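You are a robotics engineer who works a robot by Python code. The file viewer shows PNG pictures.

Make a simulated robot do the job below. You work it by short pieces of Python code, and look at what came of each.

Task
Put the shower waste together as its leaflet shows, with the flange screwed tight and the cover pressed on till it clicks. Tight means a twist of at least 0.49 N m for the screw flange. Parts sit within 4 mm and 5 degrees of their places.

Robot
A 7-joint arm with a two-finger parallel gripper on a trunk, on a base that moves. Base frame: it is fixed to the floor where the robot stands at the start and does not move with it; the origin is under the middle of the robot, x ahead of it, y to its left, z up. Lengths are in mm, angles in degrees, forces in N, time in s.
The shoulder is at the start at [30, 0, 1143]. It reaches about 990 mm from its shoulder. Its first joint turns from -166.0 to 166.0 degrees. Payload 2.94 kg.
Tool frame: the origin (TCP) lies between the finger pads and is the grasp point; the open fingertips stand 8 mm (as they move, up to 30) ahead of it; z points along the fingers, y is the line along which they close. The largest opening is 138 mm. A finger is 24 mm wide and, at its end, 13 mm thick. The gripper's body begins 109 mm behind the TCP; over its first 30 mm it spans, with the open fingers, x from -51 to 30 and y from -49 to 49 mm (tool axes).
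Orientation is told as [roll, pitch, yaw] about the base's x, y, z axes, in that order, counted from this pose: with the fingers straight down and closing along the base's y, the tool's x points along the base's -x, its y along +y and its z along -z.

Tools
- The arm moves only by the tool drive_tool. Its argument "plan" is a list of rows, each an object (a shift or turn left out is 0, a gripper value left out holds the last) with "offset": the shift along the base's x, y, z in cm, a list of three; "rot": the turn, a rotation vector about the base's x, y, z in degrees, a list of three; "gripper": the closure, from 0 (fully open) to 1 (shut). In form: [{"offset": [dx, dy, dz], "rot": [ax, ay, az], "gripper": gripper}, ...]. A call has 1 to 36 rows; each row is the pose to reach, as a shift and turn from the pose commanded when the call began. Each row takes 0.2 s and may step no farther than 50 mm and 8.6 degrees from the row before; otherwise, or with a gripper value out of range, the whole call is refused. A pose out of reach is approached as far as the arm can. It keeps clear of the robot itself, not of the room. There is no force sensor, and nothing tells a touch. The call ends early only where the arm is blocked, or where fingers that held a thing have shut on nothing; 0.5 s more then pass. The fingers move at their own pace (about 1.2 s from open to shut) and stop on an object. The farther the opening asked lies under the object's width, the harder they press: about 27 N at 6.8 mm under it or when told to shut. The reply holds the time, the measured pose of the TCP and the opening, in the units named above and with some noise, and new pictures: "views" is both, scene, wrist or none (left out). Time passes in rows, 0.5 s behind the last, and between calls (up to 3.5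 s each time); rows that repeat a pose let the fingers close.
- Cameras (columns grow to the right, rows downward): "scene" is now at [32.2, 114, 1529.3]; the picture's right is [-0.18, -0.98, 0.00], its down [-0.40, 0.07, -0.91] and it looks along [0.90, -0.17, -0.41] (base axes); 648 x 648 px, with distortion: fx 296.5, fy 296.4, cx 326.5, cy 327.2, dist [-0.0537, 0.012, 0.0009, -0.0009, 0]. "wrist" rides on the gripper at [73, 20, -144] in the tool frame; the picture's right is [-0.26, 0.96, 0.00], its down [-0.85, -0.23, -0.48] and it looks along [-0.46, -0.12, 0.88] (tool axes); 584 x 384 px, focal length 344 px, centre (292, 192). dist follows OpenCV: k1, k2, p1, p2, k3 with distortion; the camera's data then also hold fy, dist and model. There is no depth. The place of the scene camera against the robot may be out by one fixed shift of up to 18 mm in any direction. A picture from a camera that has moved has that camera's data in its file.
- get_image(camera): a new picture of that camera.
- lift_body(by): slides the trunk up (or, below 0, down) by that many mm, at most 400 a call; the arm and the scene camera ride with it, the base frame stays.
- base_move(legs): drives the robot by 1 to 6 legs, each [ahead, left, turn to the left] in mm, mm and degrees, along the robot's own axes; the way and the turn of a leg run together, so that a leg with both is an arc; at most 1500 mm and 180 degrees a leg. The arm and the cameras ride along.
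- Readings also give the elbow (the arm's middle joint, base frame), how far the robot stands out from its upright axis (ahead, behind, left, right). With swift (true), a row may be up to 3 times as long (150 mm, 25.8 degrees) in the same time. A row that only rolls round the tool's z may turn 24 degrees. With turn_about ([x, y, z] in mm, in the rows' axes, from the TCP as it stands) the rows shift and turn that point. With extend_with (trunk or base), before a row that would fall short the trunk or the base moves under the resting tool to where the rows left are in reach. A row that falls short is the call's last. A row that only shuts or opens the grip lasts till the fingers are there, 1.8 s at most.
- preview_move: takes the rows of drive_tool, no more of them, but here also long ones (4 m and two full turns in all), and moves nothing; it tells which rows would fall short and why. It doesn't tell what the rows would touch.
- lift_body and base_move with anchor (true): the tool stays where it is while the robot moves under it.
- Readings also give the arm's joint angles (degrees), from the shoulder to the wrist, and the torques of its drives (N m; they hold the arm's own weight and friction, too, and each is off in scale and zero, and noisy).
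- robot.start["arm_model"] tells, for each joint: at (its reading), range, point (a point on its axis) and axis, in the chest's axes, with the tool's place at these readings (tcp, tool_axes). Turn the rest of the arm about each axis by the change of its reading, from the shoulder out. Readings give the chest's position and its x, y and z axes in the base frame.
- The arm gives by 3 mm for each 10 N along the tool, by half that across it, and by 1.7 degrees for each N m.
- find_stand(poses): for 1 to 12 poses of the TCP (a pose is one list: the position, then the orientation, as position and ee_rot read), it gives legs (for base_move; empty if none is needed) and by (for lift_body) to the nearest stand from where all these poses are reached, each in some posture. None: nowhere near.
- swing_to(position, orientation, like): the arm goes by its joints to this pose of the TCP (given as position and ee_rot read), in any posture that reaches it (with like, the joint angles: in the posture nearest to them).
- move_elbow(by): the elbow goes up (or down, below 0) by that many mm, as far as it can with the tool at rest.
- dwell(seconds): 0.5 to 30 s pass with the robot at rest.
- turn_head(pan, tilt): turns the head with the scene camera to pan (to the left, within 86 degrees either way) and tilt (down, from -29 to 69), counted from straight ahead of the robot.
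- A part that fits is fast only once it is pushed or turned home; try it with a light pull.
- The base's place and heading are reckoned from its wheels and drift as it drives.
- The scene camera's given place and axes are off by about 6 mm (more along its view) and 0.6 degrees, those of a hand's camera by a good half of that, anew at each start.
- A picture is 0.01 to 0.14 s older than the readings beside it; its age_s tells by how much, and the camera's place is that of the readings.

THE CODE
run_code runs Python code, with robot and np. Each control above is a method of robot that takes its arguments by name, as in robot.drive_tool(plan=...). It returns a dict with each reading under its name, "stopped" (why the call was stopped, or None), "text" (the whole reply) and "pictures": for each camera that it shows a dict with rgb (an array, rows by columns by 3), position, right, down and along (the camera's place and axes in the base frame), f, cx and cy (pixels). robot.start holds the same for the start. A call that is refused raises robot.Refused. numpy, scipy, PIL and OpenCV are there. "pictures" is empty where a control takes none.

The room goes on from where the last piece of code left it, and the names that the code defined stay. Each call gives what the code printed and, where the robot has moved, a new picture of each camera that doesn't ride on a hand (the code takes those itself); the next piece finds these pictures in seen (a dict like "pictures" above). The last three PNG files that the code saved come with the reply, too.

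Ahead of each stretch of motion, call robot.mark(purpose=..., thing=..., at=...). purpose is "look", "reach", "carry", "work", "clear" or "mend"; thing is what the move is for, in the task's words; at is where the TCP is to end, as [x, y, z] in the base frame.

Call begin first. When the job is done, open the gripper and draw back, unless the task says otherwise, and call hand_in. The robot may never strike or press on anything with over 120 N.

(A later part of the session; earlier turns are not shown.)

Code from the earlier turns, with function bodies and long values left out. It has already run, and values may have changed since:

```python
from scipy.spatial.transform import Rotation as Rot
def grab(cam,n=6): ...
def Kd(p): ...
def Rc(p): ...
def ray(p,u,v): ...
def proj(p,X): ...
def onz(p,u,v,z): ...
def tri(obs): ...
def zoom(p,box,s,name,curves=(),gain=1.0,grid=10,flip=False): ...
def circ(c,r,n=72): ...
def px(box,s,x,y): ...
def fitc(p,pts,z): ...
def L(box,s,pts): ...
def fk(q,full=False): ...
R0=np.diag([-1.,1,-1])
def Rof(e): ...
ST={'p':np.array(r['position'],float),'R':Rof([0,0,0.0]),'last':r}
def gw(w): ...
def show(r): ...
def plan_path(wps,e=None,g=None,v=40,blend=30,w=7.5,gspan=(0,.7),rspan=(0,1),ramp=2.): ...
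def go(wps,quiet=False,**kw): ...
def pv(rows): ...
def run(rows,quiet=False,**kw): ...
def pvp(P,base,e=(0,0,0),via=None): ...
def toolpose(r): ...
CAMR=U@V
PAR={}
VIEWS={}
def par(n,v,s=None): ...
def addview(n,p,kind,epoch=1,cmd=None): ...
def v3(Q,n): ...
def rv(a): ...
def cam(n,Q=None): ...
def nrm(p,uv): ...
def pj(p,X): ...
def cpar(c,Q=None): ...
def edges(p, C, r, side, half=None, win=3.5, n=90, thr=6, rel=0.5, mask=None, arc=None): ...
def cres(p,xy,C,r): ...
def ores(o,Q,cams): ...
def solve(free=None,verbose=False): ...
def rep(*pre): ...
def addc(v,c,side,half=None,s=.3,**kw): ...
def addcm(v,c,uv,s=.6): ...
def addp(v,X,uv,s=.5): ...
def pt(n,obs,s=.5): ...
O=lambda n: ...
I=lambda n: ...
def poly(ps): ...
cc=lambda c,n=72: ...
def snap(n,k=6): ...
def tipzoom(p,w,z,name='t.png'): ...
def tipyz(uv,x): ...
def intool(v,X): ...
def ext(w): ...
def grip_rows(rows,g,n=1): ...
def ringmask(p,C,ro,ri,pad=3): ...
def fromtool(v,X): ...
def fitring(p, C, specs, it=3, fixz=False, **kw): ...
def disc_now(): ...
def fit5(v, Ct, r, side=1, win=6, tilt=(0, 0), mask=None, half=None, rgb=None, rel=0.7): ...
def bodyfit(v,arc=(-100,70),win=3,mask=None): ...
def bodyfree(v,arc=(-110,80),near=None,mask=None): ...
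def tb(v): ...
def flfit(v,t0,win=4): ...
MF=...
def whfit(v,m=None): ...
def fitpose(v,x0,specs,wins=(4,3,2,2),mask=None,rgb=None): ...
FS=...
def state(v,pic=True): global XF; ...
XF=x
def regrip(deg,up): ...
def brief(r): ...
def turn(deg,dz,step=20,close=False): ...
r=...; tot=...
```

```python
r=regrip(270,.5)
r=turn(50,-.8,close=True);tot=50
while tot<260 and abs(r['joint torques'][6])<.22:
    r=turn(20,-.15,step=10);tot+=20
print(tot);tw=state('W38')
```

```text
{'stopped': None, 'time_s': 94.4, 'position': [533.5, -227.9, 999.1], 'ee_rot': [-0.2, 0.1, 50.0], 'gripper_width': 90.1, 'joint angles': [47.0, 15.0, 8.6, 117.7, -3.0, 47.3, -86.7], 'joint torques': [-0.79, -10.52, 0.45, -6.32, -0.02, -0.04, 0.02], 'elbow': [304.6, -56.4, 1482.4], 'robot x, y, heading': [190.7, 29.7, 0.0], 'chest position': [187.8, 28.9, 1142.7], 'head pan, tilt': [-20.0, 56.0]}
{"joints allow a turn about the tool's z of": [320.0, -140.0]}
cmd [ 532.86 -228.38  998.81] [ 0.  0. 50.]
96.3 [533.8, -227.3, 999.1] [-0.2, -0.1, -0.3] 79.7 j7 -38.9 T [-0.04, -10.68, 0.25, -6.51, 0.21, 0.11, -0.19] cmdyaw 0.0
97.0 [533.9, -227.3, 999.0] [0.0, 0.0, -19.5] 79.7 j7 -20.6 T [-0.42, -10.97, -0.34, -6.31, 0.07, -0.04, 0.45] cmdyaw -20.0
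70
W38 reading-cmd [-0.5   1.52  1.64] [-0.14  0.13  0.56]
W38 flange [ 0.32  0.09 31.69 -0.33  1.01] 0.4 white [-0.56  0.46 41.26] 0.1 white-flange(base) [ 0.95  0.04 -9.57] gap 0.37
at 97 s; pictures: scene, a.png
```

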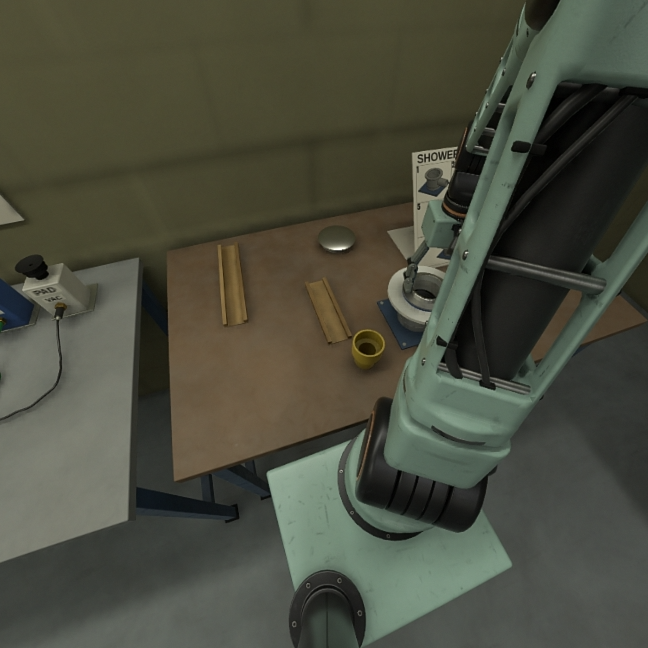

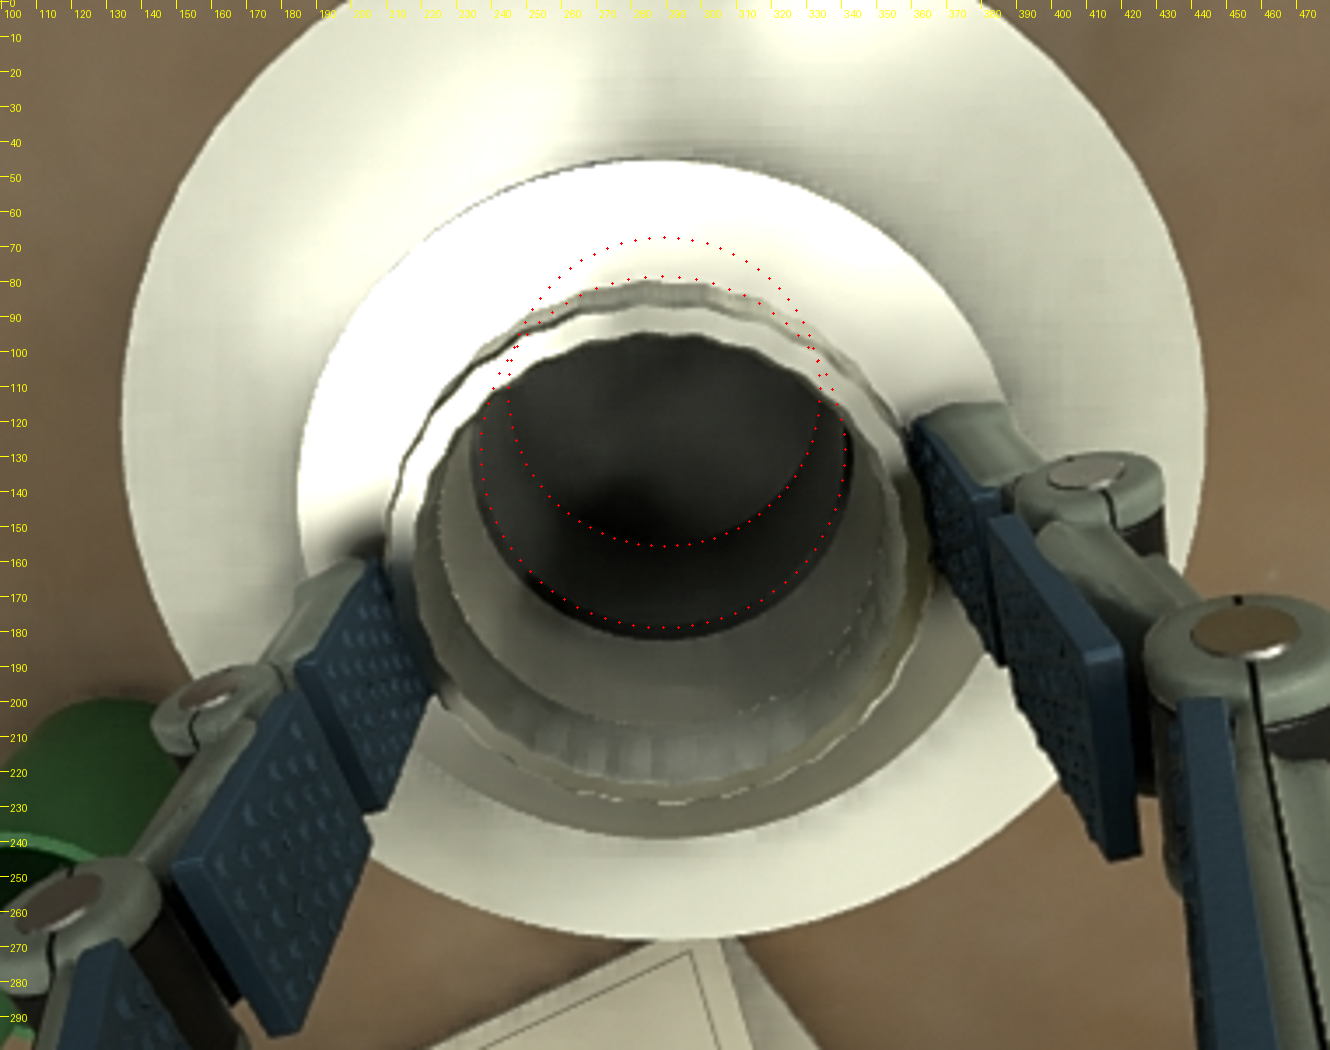

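```python
tot=0
while tot<24 and r['joint torques'][6]<.8:
    r=turn(4,0);tot+=4
print(tot);tw=state('W39')
```

```text
97.6 [533.9, -227.3, 998.9] [-0.3, 0.0, -23.0] 79.7 j7 -17.1 T [0.16, -10.89, -0.41, -6.29, 0.81, 0.01, 0.32] cmdyaw -24.0
98.1 [534.1, -228.3, 998.7] [-0.3, 0.0, -26.8] 80.6 j7 -13.5 T [-0.22, -10.87, -0.97, -4.91, 0.54, 0.42, 0.65] cmdyaw -28.0
98.6 [531.8, -227.0, 998.9] [-0.1, 0.0, -31.5] 79.5 j7 -9.2 T [-0.3, -10.81, -0.65, -6.76, 0.18, -0.2, 0.39] cmdyaw -32.0
99.3 [533.4, -228.5, 997.9] [-0.1, -0.1, -36.0] 78.9 j7 -5.1 T [-0.39, -11.26, -0.38, -5.05, 0.14, 0.41, 0.14] cmdyaw -36.0
99.9 [532.5, -228.0, 998.8] [-0.1, -0.1, -38.7] 78.5 j7 -2.5 T [-0.22, -10.4, -0.79, -6.78, 0.55, -0.11, 0.72] cmdyaw -40.0
100.3 [534.7, -228.4, 998.2] [-0.2, -0.1, -42.2] 78.9 j7 0.9 T [-0.38, -11.33, -0.86, -5.41, 0.7, 0.38, 0.9] cmdyaw -44.0
24
W39 reading-cmd [-1.14 -0.41  1.34] [-0.23 -0.    1.77]
W39 flange [ 1.14 -0.03 31.48 -0.23  1.27] 0.4 white [ 0.53  0.6  41.08] 0.11 white-flange(base) [ 0.88  0.02 -9.6 ] gap 0.4
at 100 s; pictures: scene, a.png
```

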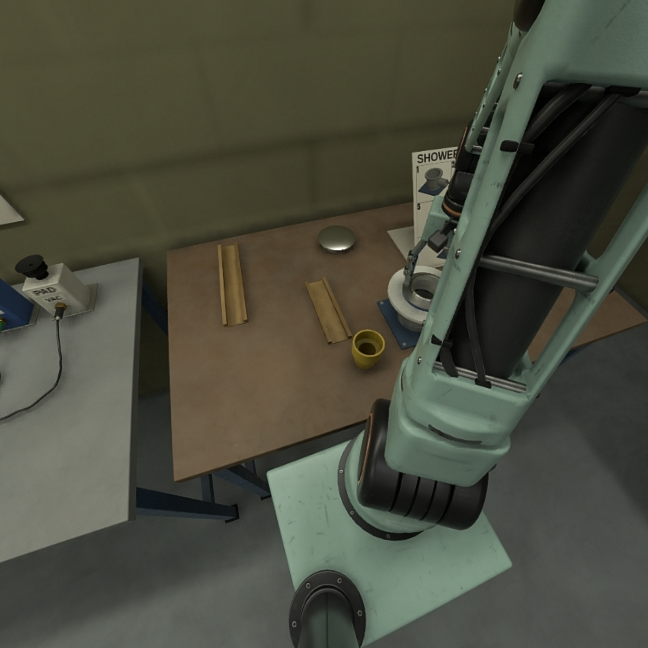

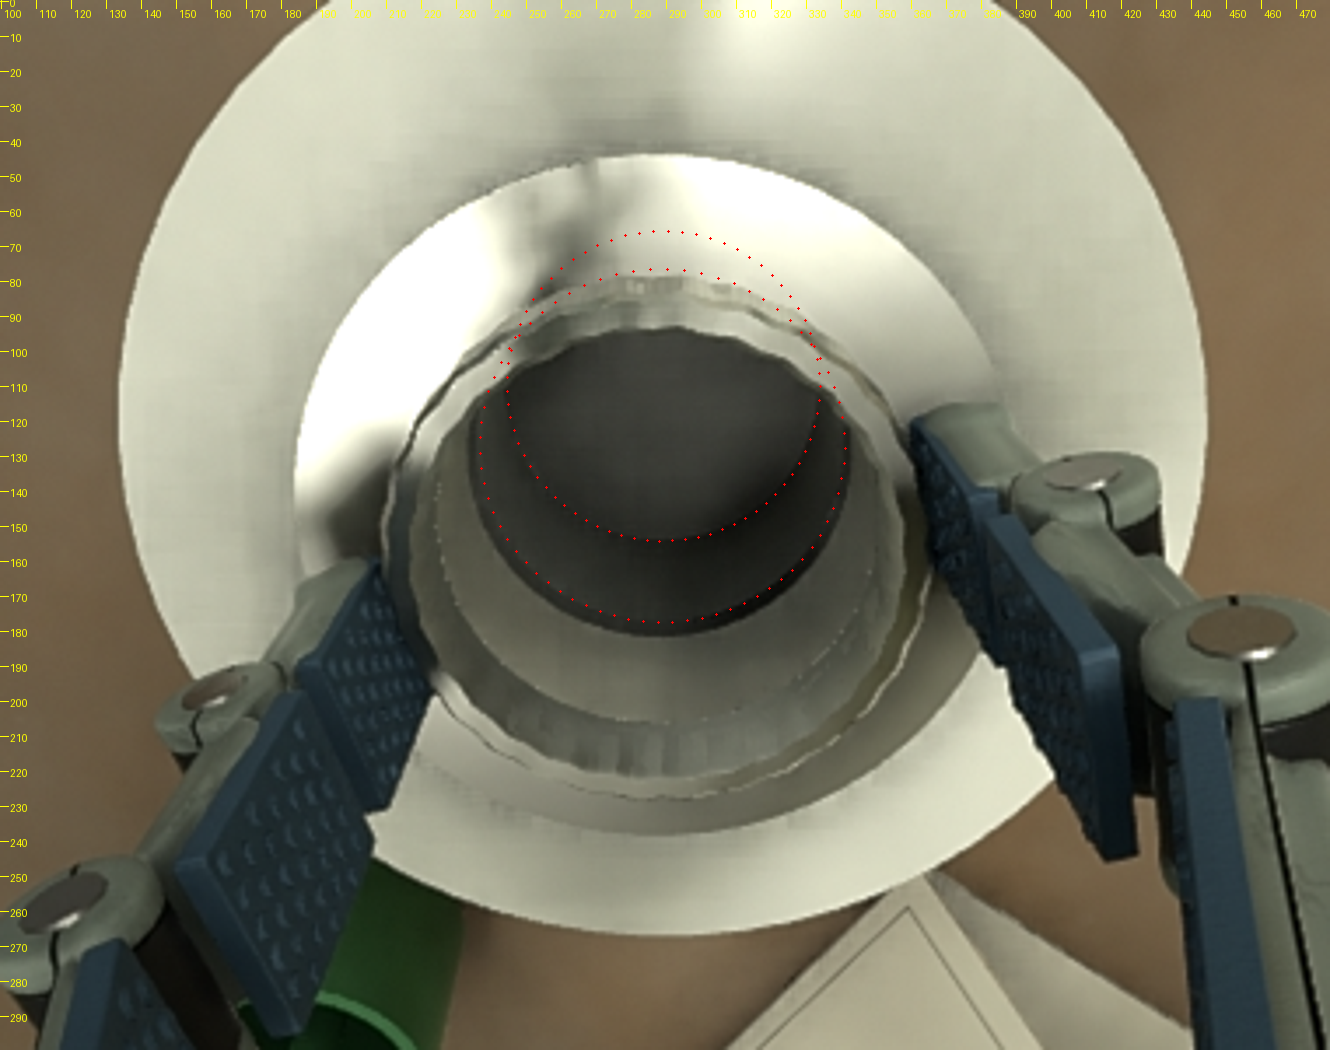

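```python
def flutes(v,x0):
    x,n,e,q=fitpose(v,x0,FS,mask=MF)
    uv=edges(q,np.array([0,0,12.04]),35.26,-1,None,win=2.5,n=720,rel=.95,thr=4)
    w=np.c_[nrm(q,uv),np.ones(len(uv))]@q['M'];X=q['position']+w*((12.04-q['position'][2])/w[:,2])[:,None]
    a=np.arctan2(X[:,1],X[:,0]);rr=np.hypot(X[:,0],X[:,1]);Bm=np.c_[np.ones(len(a)),np.cos(a),np.sin(a),np.cos(2*a),np.sin(2*a)]
    rr=rr-Bm@np.linalg.lstsq(Bm,rr,rcond=None)[0];rr=np.clip(rr,-.4,.4)
    sp={k:np.mean(rr*np.exp(1j*k*a)) for k in range(12,40)};k=max(sp,key=lambda k:abs(sp[k]))
    M=VIEWS[v][0]['M'];yaw=Rot.from_matrix(M.T@CAMR@R0).as_euler('xyz',degrees=True)[2]
    ph=np.degrees(np.angle(sp[24]))/24
    print(v,'k',k,round(abs(sp[k]),3),round(abs(sp[24]),3),'phase in hand',round(ph%15,1),'in room',round((ph+yaw)%15,1))
for v in('W27','W31','W33','W34','W35','W36','W37','W38','W39'): flutes(v,XF)
```

```text
W27 k 30 0.099 0.002 phase in hand 0.9 in room 0.9
W31 k 30 0.104 0.004 phase in hand 7.1 in room 7.1
W33 k 30 0.101 0.007 phase in hand 3.3 in room 3.5
W34 k 30 0.105 0.001 phase in hand 10.6 in room 10.8
W35 k 30 0.092 0.011 phase in hand 12.5 in room 2.4
W36 k 30 0.105 0.003 phase in hand 0.0 in room 0.2
W37 k 30 0.103 0.001 phase in hand 6.3 in room 11.2
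W38 k 30 0.085 0.025 phase in hand 9.2 in room 4.4
W39 k 30 0.085 0.011 phase in hand 14.4 in room 1.3
at 100 s; pictures: none, as the robot has not moved
```

```python
def flutes(v,x0):
    x,n,e,q=fitpose(v,x0,FS,mask=MF)
    uv=edges(q,np.array([0,0,12.04]),35.26,-1,None,win=2.5,n=720,rel=.95,thr=4)
    w=np.c_[nrm(q,uv),np.ones(len(uv))]@q['M'];X=q['position']+w*((12.04-q['position'][2])/w[:,2])[:,None]
    a=np.arctan2(X[:,1],X[:,0]);rr=np.hypot(X[:,0],X[:,1]);Bm=np.c_[np.ones(len(a)),np.cos(a),np.sin(a),np.cos(2*a),np.sin(2*a)]
    rr=rr-Bm@np.linalg.lstsq(Bm,rr,rcond=None)[0];rr=np.clip(rr,-.4,.4)
    M=VIEWS[v][0]['M'];yaw=Rot.from_matrix(M.T@CAMR@R0).as_euler('xyz',degrees=True)[2]
    ph=np.degrees(np.angle(np.mean(rr*np.exp(30j*a))))/30
    print(v,'phase in hand',round(ph%12,1),'in room',round((ph+yaw)%12,1))
for v in('W27','W31','W33','W34','W35','W36','W37','W38','W39'): flutes(v,XF)
```

```text
W27 phase in hand 4.8 in room 10.8
W31 phase in hand 4.5 in room 4.5
W33 phase in hand 4.5 in room 10.7
W34 phase in hand 11.6 in room 11.8
W35 phase in hand 10.4 in room 6.3
W36 phase in hand 7.5 in room 7.6
W37 phase in hand 6.2 in room 2.1
W38 phase in hand 0.1 in room 4.4
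W39 phase in hand 3.5 in room 8.4
at 100 s; pictures: none, as the robot has not moved
```

```python
robot.mark(purpose='clear',thing='screw flange',at=[533,-228,1030])
r=run([{'gripper':gw(92)}],quiet=True)
tw=state('W40',False);flutes('W40',XF)
FLC=fromtool('W40',XF[:3]);print('flange plate',FLC,'cmd-frame',ST['p']+tb(XF[:3]))
robot.mark(purpose='reach',thing='green cup',at=[549,-415,971])
p0=ST['p']
r=go([[p0[0],p0[1],1040],[548.5,-415.3,1030],[548.5,-415.3,997]],e=[0,0,-45],v=35,blend=22,g=gw(30),gspan=(.22,1))
W41=snap('W41');p=cam('W41')
zoom(p,(0,0,584,384),2.5,'a.png',gain=1.4,grid=50,curves=[cc(O('gr')),circ([PAR['gr.x'],PAR['gr.y'],PAR['gr.zs']],6,16)])
```

```text
W40 reading-cmd [0.16 2.19 0.94] [-0.19 -0.07 -0.08]
W40 flange [ 0.35  0.42 31.41  0.    1.57] 0.36 white [-0.08  1.07 41.14] 0.1 white-flange(base) [ 0.75  0.17 -9.73] gap 0.53
W40 phase in hand 5.7 in room 9.7
flange plate [ 533.05 -227.06  967.05] cmd-frame [ 532.9  -227.84  966.45]
{'stopped': None, 'time_s': 103.5, 'position': [549.2, -414.5, 996.4], 'ee_rot': [0.1, 0.2, -45.1], 'gripper_width': 29.7, 'joint angles': [47.5, 35.6, -8.7, 85.2, 5.9, 59.9, -12.4], 'joint torques': [-0.83, -17.14, -0.82, -6.77, 0.01, -0.06, 0.05], 'elbow': [373.6, -148.8, 1413.5], 'robot x, y, heading': [190.7, 29.7, 0.0], 'chest position': [187.8, 29.0, 1142.6], 'head pan, tilt': [-20.0, 56.0]}
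{"joints allow a turn about the tool's z of": [220.0, -200.0]}
cmd [ 548.5 -415.3  997. ] [  0.   0. -45.]
W41 reading-cmd [1.18 1.14 0.6 ] [ 0.25  0.07 -0.17]
at 104 s; pictures: scene, a.png
```

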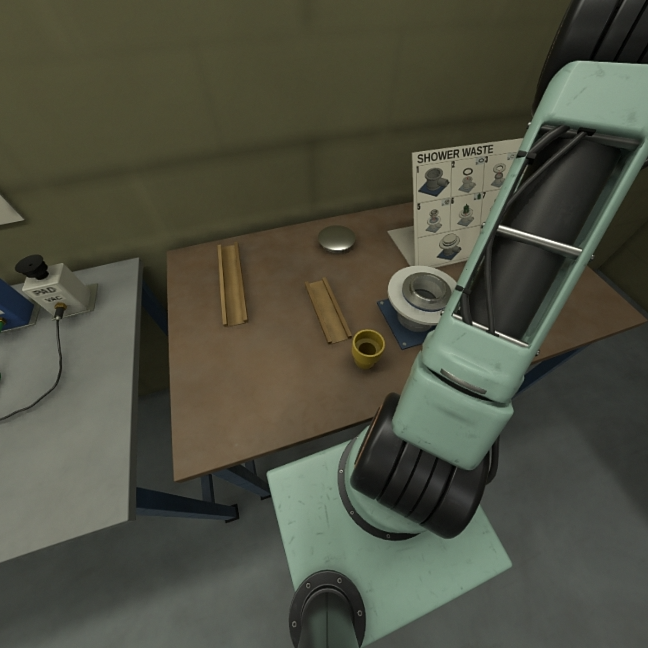

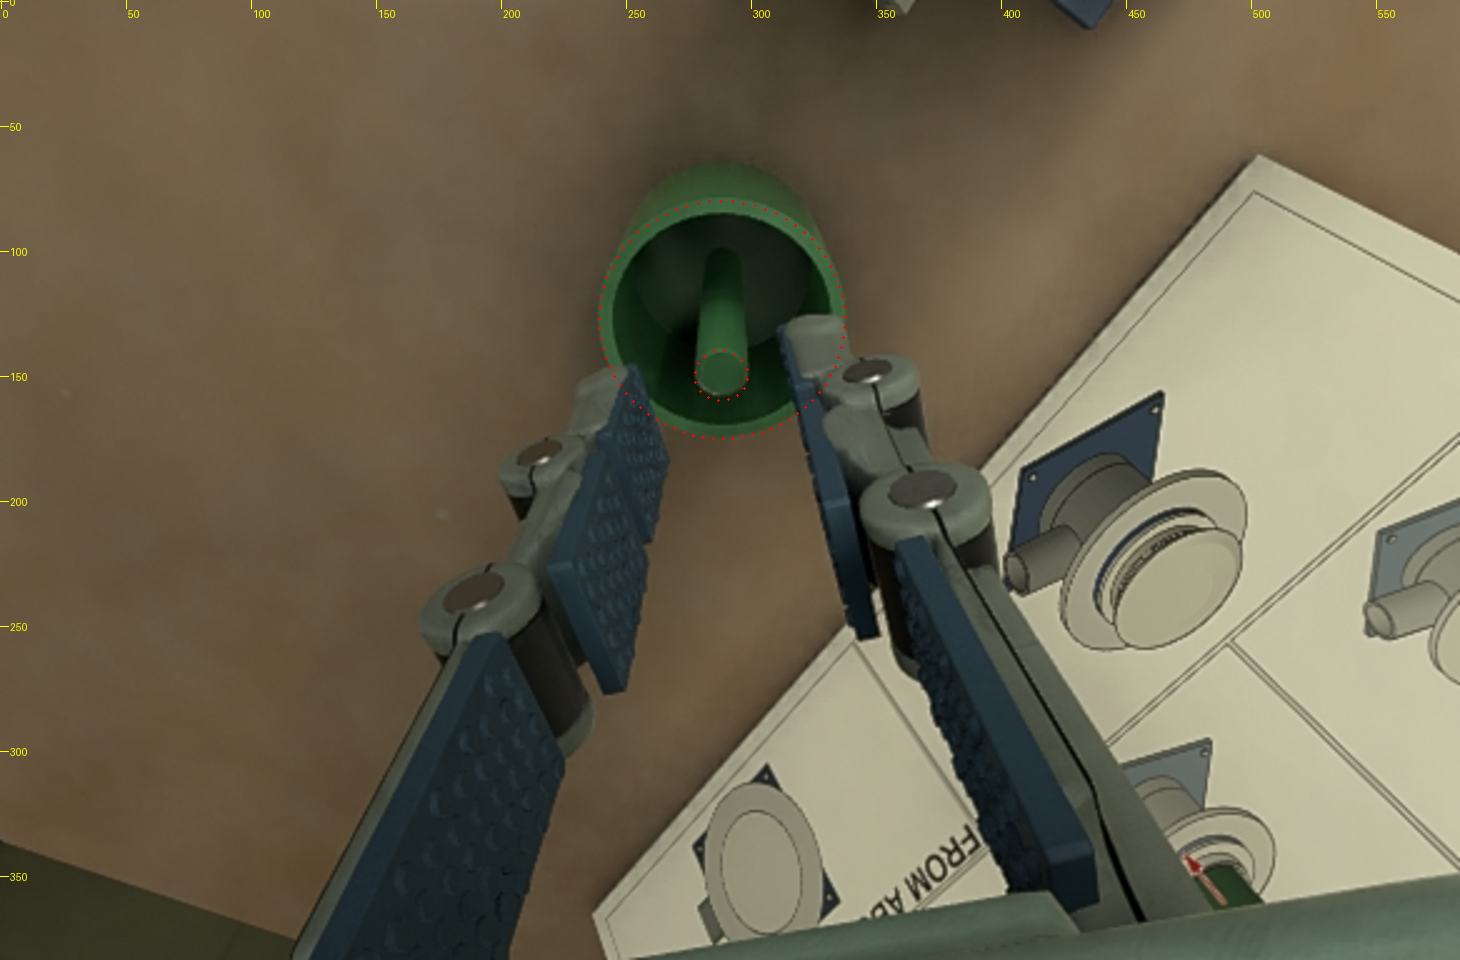

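```python
MG=poly([[(335,490),(400,365),(460,300),(510,290),(540,370),(500,555),(400,768),(230,768)],[(620,262),(670,248),(740,295),(800,400),(900,768),(800,720),(685,515),(635,340)]])
Cg,n,e=fitring(p,cpar(O('gr'))[0],[(28.2,-1,None,0)],win=4,rel=.9,mask=MG,fixz=True);tg=intool('W41',Cg);print(Cg,tg,n,e)
uv=edges(p,Cg,28.2,-1,None,win=3,rel=.9,mask=MG);f=fitc(p,uv,Cg[2]);print(f);RG=f[3]/2
Cg,n,e=fitring(p,Cg,[(RG,-1,None,0)],win=3,rel=.9,mask=MG,fixz=True);tg=intool('W41',Cg);print(Cg,tg,n,e)
assert np.hypot(*tg[:2])<2.5
zs=tg[2]-34.3
r=run(grip_rows(plan_path([ST['p']+tb([tg[0],tg[1],zs+15-29.7])],v=15),1.0))
W42=snap('W42');p=cam('W42')
zoom(p,(190,40,390,230),6,'a.png',gain=1.8,curves=[circ(Cg,RG)])
```

```text
[ 548.33 -413.92  920.68] [ 0.64 -0.11 76.46] 62 0.21
[ 548.4 -414.   920.7   56.8    0.1]
[ 548.44 -414.04  920.68] [ 0.48 -0.11 76.46] 62 0.1
{'stopped': None, 'time_s': 105.0, 'position': [548.6, -414.7, 971.1], 'ee_rot': [-0.4, 0.0, -45.2], 'gripper_width': 12.2, 'joint angles': [47.3, 37.3, -8.7, 86.9, 5.9, 56.2, -12.4], 'joint torques': [-0.41, -16.82, -0.66, -6.95, 0.02, 0.01, -0.01], 'elbow': [381.3, -152.2, 1408.9], 'robot x, y, heading': [190.7, 29.6, 0.0], 'chest position': [187.8, 28.9, 1142.6], 'head pan, tilt': [-20.0, 56.0]}
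{"joints allow a turn about the tool's z of": [220.0, -200.0]}
cmd [ 548.09 -415.04  969.54] [  0.   0. -45.]
W42 reading-cmd [1.09 1.38 0.36] [-0.31  0.31 -0.06]
at 105 s; pictures: scene, a.png
```

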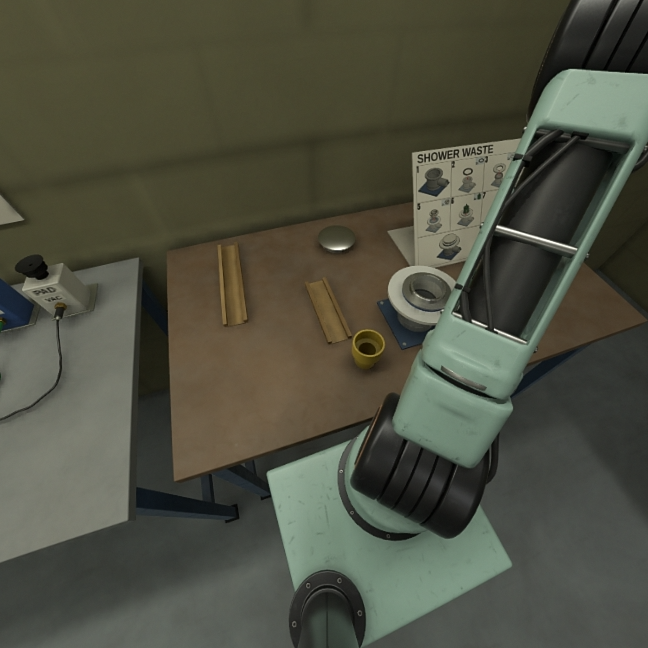

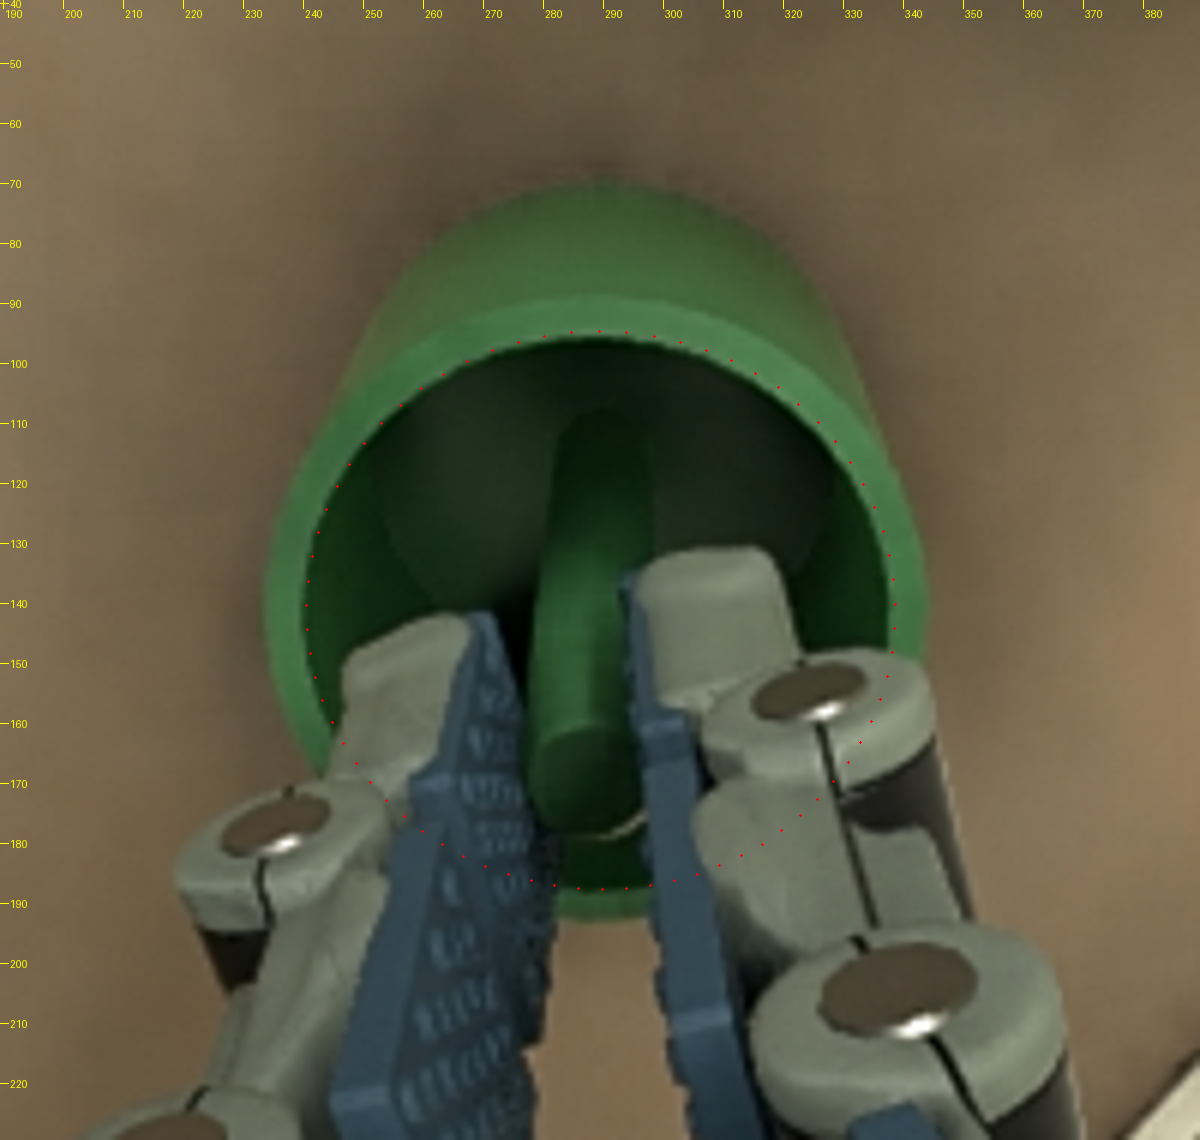

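```python
MG2=poly([[(436,365),(490,335),(492,296),(544,281),(566,380),(555,560),(440,560)],[(584,270),(640,258),(648,292),(692,300),(735,400),(735,560),(600,560)]])
GS=[(RG,-1,None,0),(31.9,1,'sil',0),(31.3,1,'wall',-60,dict(arc=(115,215),n=30))]
XG,n,e,q=fitpose('W42',[0,0,49,0,0],GS,mask=MG2,wins=(3,2,2));print(XG,n,e);XG0=XG
robot.mark(purpose='carry',thing='green cup',at=[533,-228,993])
p0=ST['p']
r=go([[p0[0],p0[1],1108],[532.8,-228,1108],[532.8,-228,1095]],v=32,blend=40,ramp=2.5)
W43=snap('W43');p=cam('W43')
XG,n,e,q=fitpose('W43',XG,GS,mask=MG2,wins=(3,2,2));print(XG,n,e)
tw,n,e=whfit('W43');print(tw,tb(tw),n,e)
zoom(p,(150,0,430,230),5,'a.png',gain=1.2,curves=[circ(FLC,55),circ(FLC+[0,0,12],35.3)])
```

```text
[ 0.08  0.25 48.95 -1.    0.87] 98 0.1
{'stopped': None, 'time_s': 108.0, 'position': [534.2, -228.5, 1095.8], 'ee_rot': [0.1, 0.1, -45.0], 'gripper_width': 12.2, 'joint angles': [33.4, 7.6, -6.6, 109.6, 1.1, 63.0, 4.7], 'joint torques': [-0.13, -10.0, -0.13, -7.36, 0.07, -0.03, -0.07], 'elbow': [285.4, -17.6, 1493.7], 'robot x, y, heading': [190.7, 29.6, 0.0], 'chest position': [187.9, 28.9, 1142.6], 'head pan, tilt': [-20.0, 56.0]}
{"joints allow a turn about the tool's z of": [170.0, -180.0]}
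cmd [ 532.8 -228.  1095. ] [  0.   0. -45.]
W43 reading-cmd [ 2.48 -0.86  0.  ] [ 0.08 -0.01 -0.03]
[ 0.05  0.24 49.35 -0.98  1.01] 98 0.1
[  1.05   0.3  137.76] [  -0.53    0.96 -137.76] 108 0.1
at 108 s; pictures: scene, a.png
```

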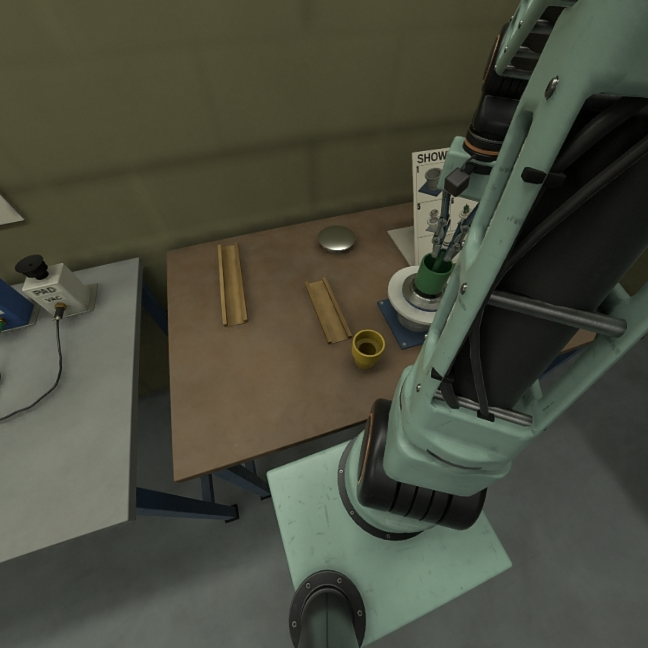

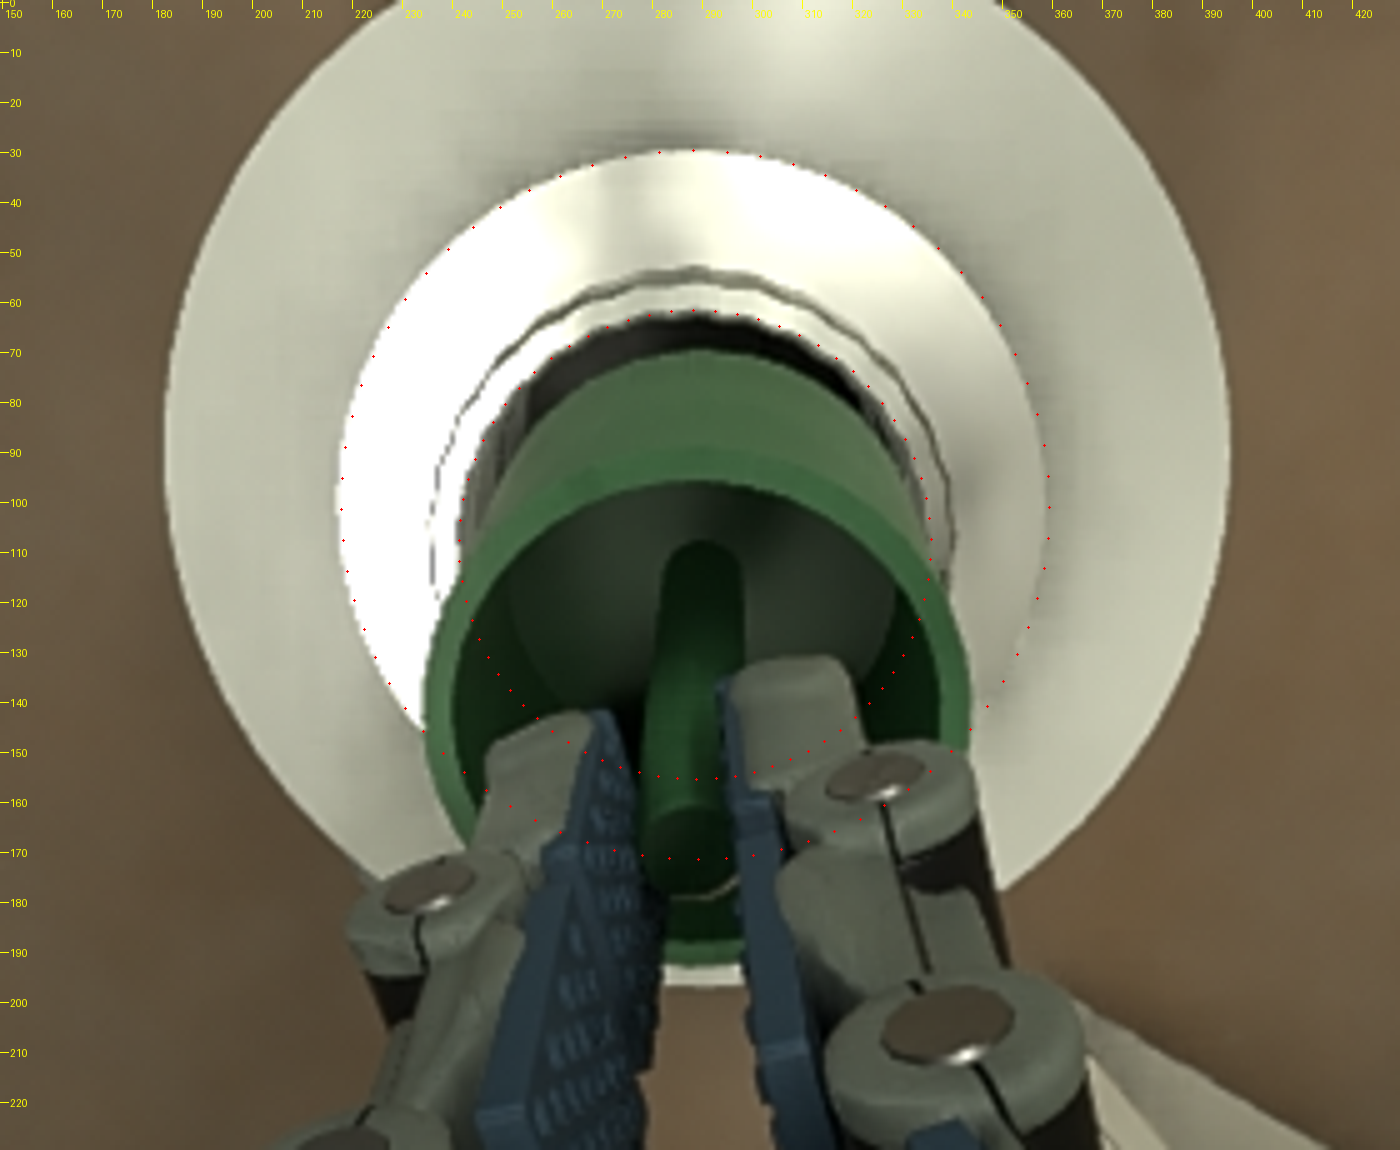

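```python
def cupstate(v):
    global XG
    snap(v,4);XG,n,e,q=fitpose(v,XG,GS[:2] if ST['p'][2]<1075 else GS,mask=MG2,wins=(3,2,2));tw,n2,e2=whfit(v,MG2)
    fl=tw-np.linalg.solve(ST['R'].as_matrix()@R0,[.95,.1,0])
    print(v,'cup',XG,e,'bore(tool)',fl,e2,'rim under white top',XG[2]-tw[2]);zoom(cam(v),(150,10,430,260),5,'a.png',gain=1.8);return fl
p0=ST['p']
r=go([p0+tb([.3,-1.4,3]),p0+tb([0,-1.2,54])],v=14,blend=2)
fl=cupstate('W44')
```

```text
{'stopped': None, 'time_s': 109.6, 'position': [532.4, -227.9, 1041.9], 'ee_rot': [0.1, 0.1, -45.0], 'gripper_width': 12.2, 'joint angles': [33.4, 11.1, -6.8, 114.6, 1.7, 54.5, 4.1], 'joint torques': [-0.48, -11.1, 0.01, -6.75, 0.03, 0.09, -0.01], 'elbow': [304.0, -30.7, 1488.6], 'robot x, y, heading': [190.7, 29.6, 0.0], 'chest position': [187.9, 28.9, 1142.6], 'head pan, tilt': [-20.0, 56.0]}
{"joints allow a turn about the tool's z of": [170.0, -180.0]}
cmd [ 531.95 -228.85 1041.  ] [  0.   0. -45.]
W44 reading-cmd [2.03 0.49 1.2 ] [ 0.09  0.1  -0.05]
W44 cup [ 0.06  0.24 49.04 -1.22  0.2 ] 0.11 bore(tool) [ 0.12  1.   84.76] 0.1 rim under white top -35.72224255070489
at 110 s; pictures: scene, a.png
```

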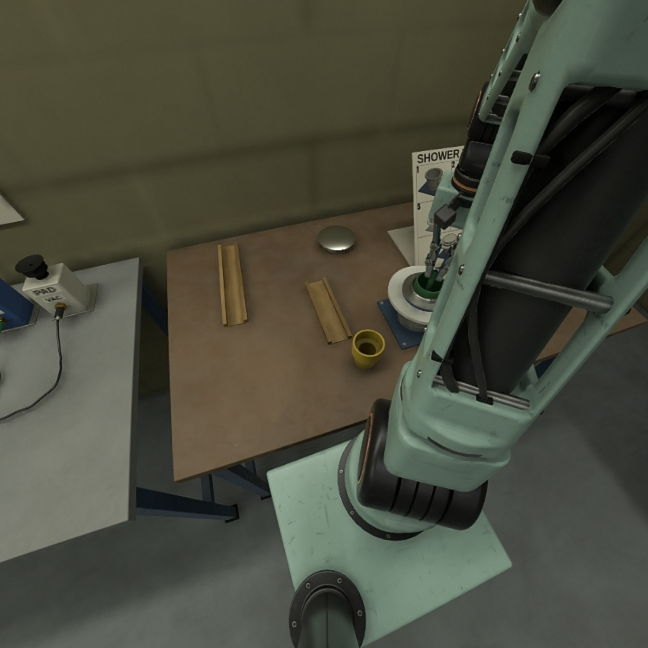

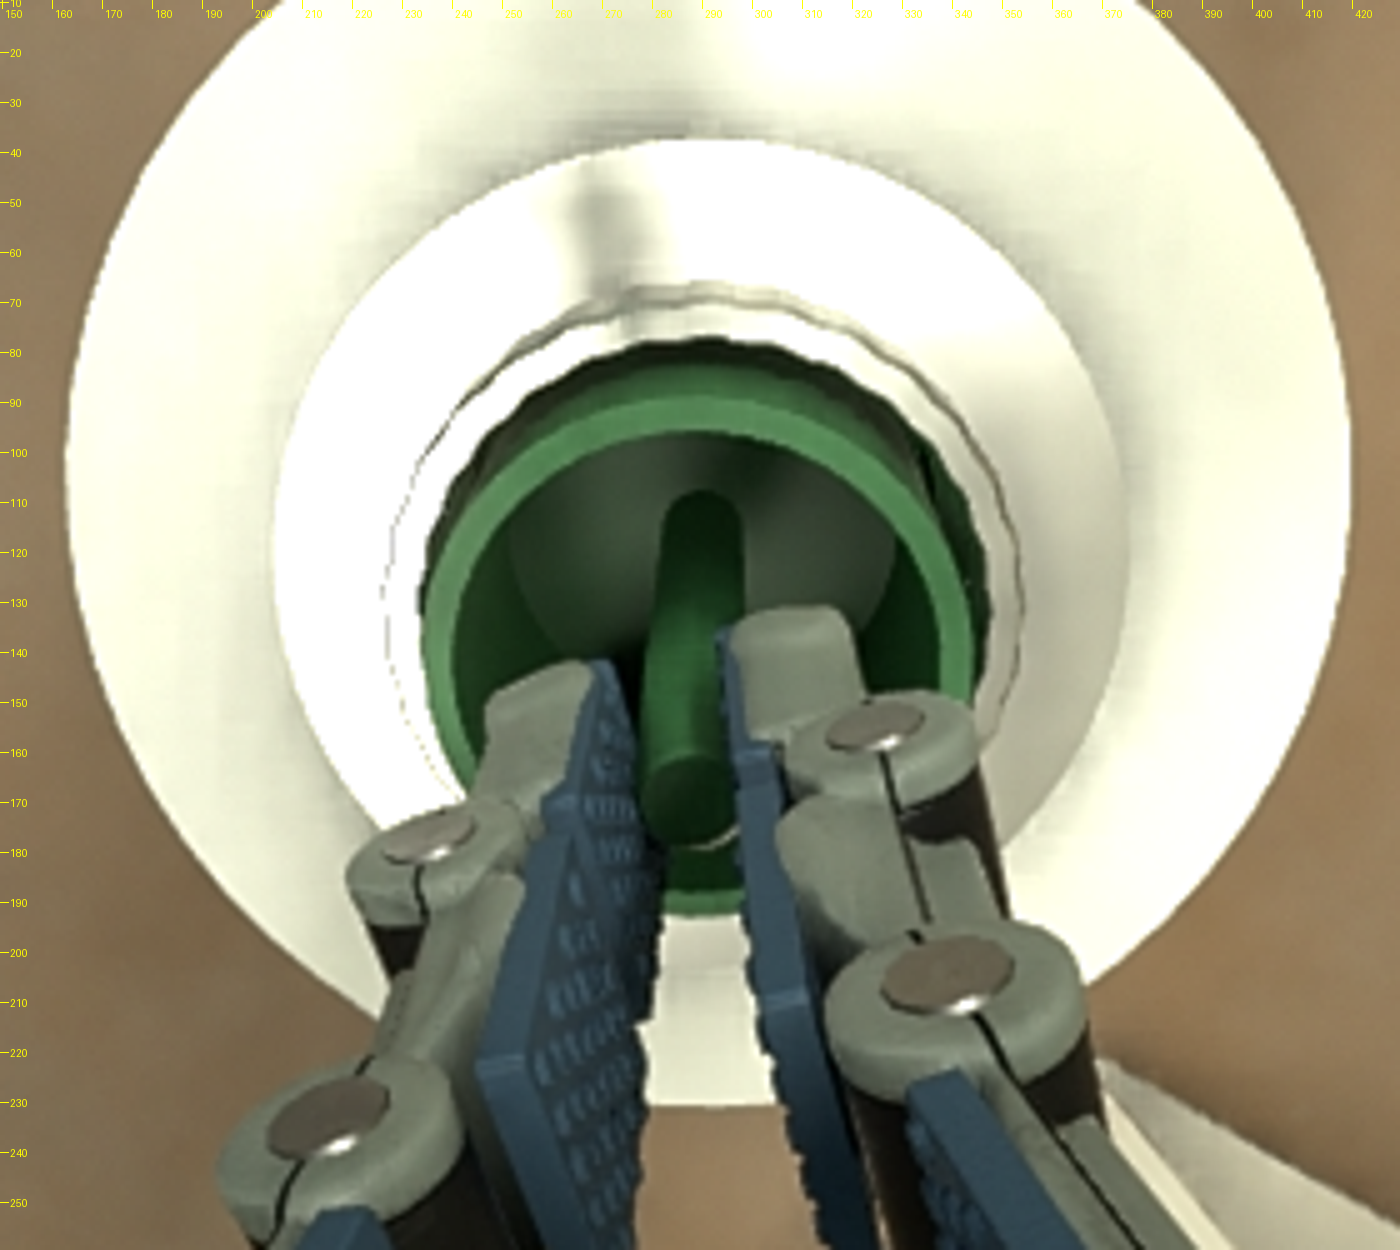

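```python
r=go([ST['p']+tb([-.3,-.1,14])],v=8,quiet=True);brief(r)
fl=cupstate('W45')
assert abs(XG[2]-49)<1.2 and abs(fl[2]-70.8)<1.5
r=go([ST['p']+tb([0,.4,fl[2]+73.8-60-XG[2]])],v=13,quiet=True);brief(r)
fl=cupstate('W46')
```

```text
110.3 [532.5, -229.0, 1027.4] [0.1, 0.1, -45.0] 12.2 j7 3.8 T [-0.6, -11.1, -0.17, -6.31, 0.0, -0.01, -0.01] cmdyaw -45.0
W45 reading-cmd [-0.42  0.67  0.3 ] [ 0.08  0.01 -0.02]
W45 cup [ 0.11  0.25 48.67 -0.72  0.14] 0.11 bore(tool) [ 0.94  0.8  70.47] 0.1 rim under white top -21.802965791900398
111.6 [532.3, -227.4, 994.5] [0.1, 0.0, -45.0] 12.2 j7 3.4 T [-0.36, -9.49, -0.67, -4.95, -0.27, -0.12, 0.02] cmdyaw -45.0
W46 reading-cmd [0.6  1.39 2.3 ] [ 0.02 -0.1  -0.01]
W46 cup [ 0.22  0.29 48.97  1.41  0.1 ] 0.22 bore(tool) [ 0.42  0.57 37.28] 0.1 rim under white top 11.690351675401672
at 112 s; pictures: scene, a.png
```

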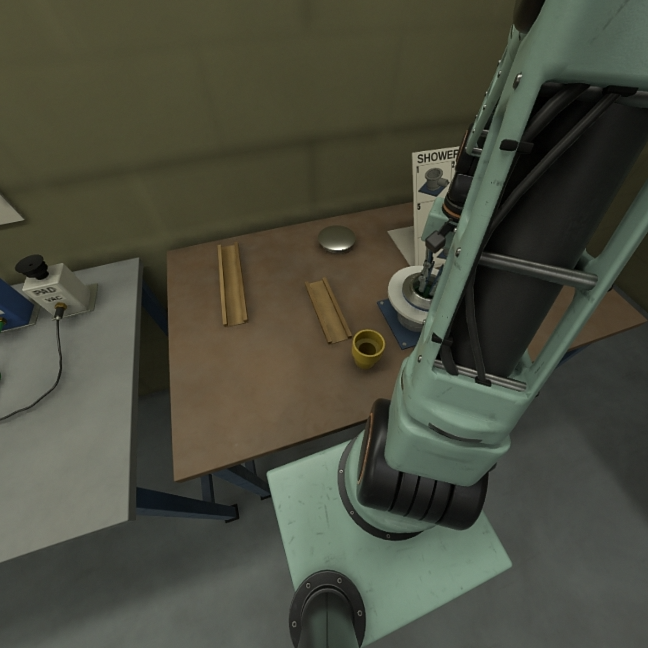

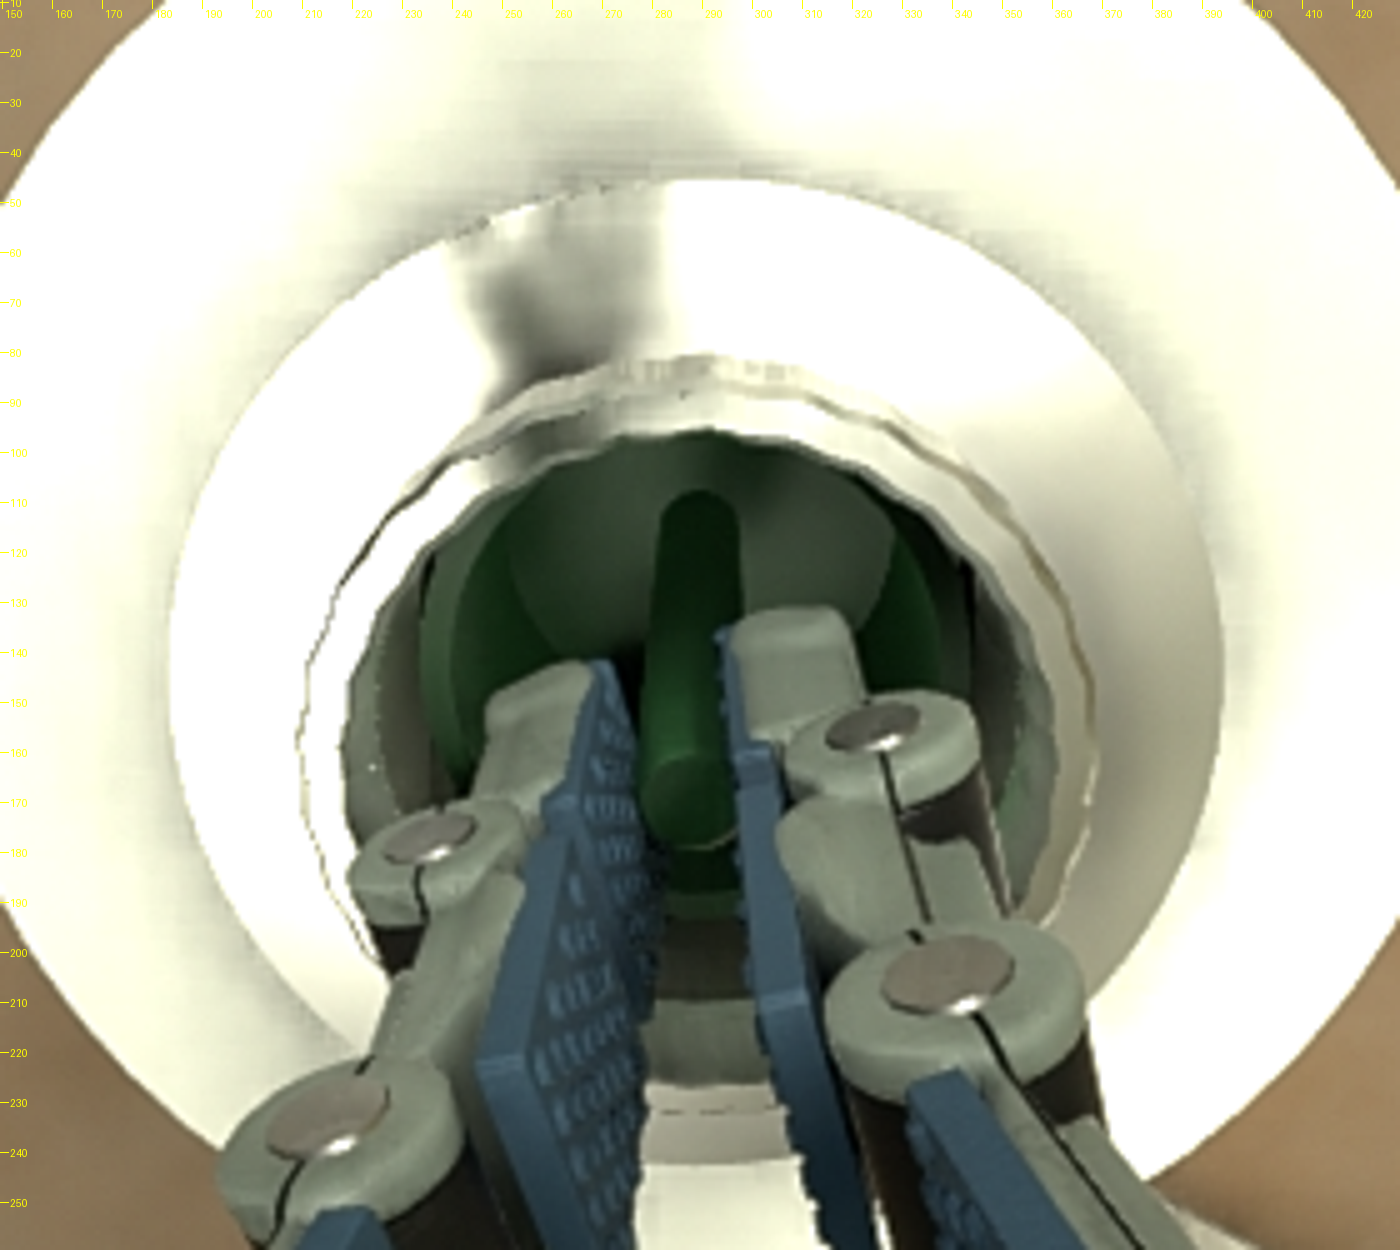

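```python
zoom(cam('W13'),(0,205,130,384),6,'a.png',gain=1.8,curves=[cc(O('ye'))])
zoom(cam('W29'),(260,225,365,345),9,'b.png',gain=1.8,curves=[cc(O('ye'))])
zoom(cam('S5'),(340,320,400,380),16,'c.png',gain=1.5,curves=[cc(O('ye'))])
```

```text
at 112 s; pictures: a.png, b.png, c.png
```

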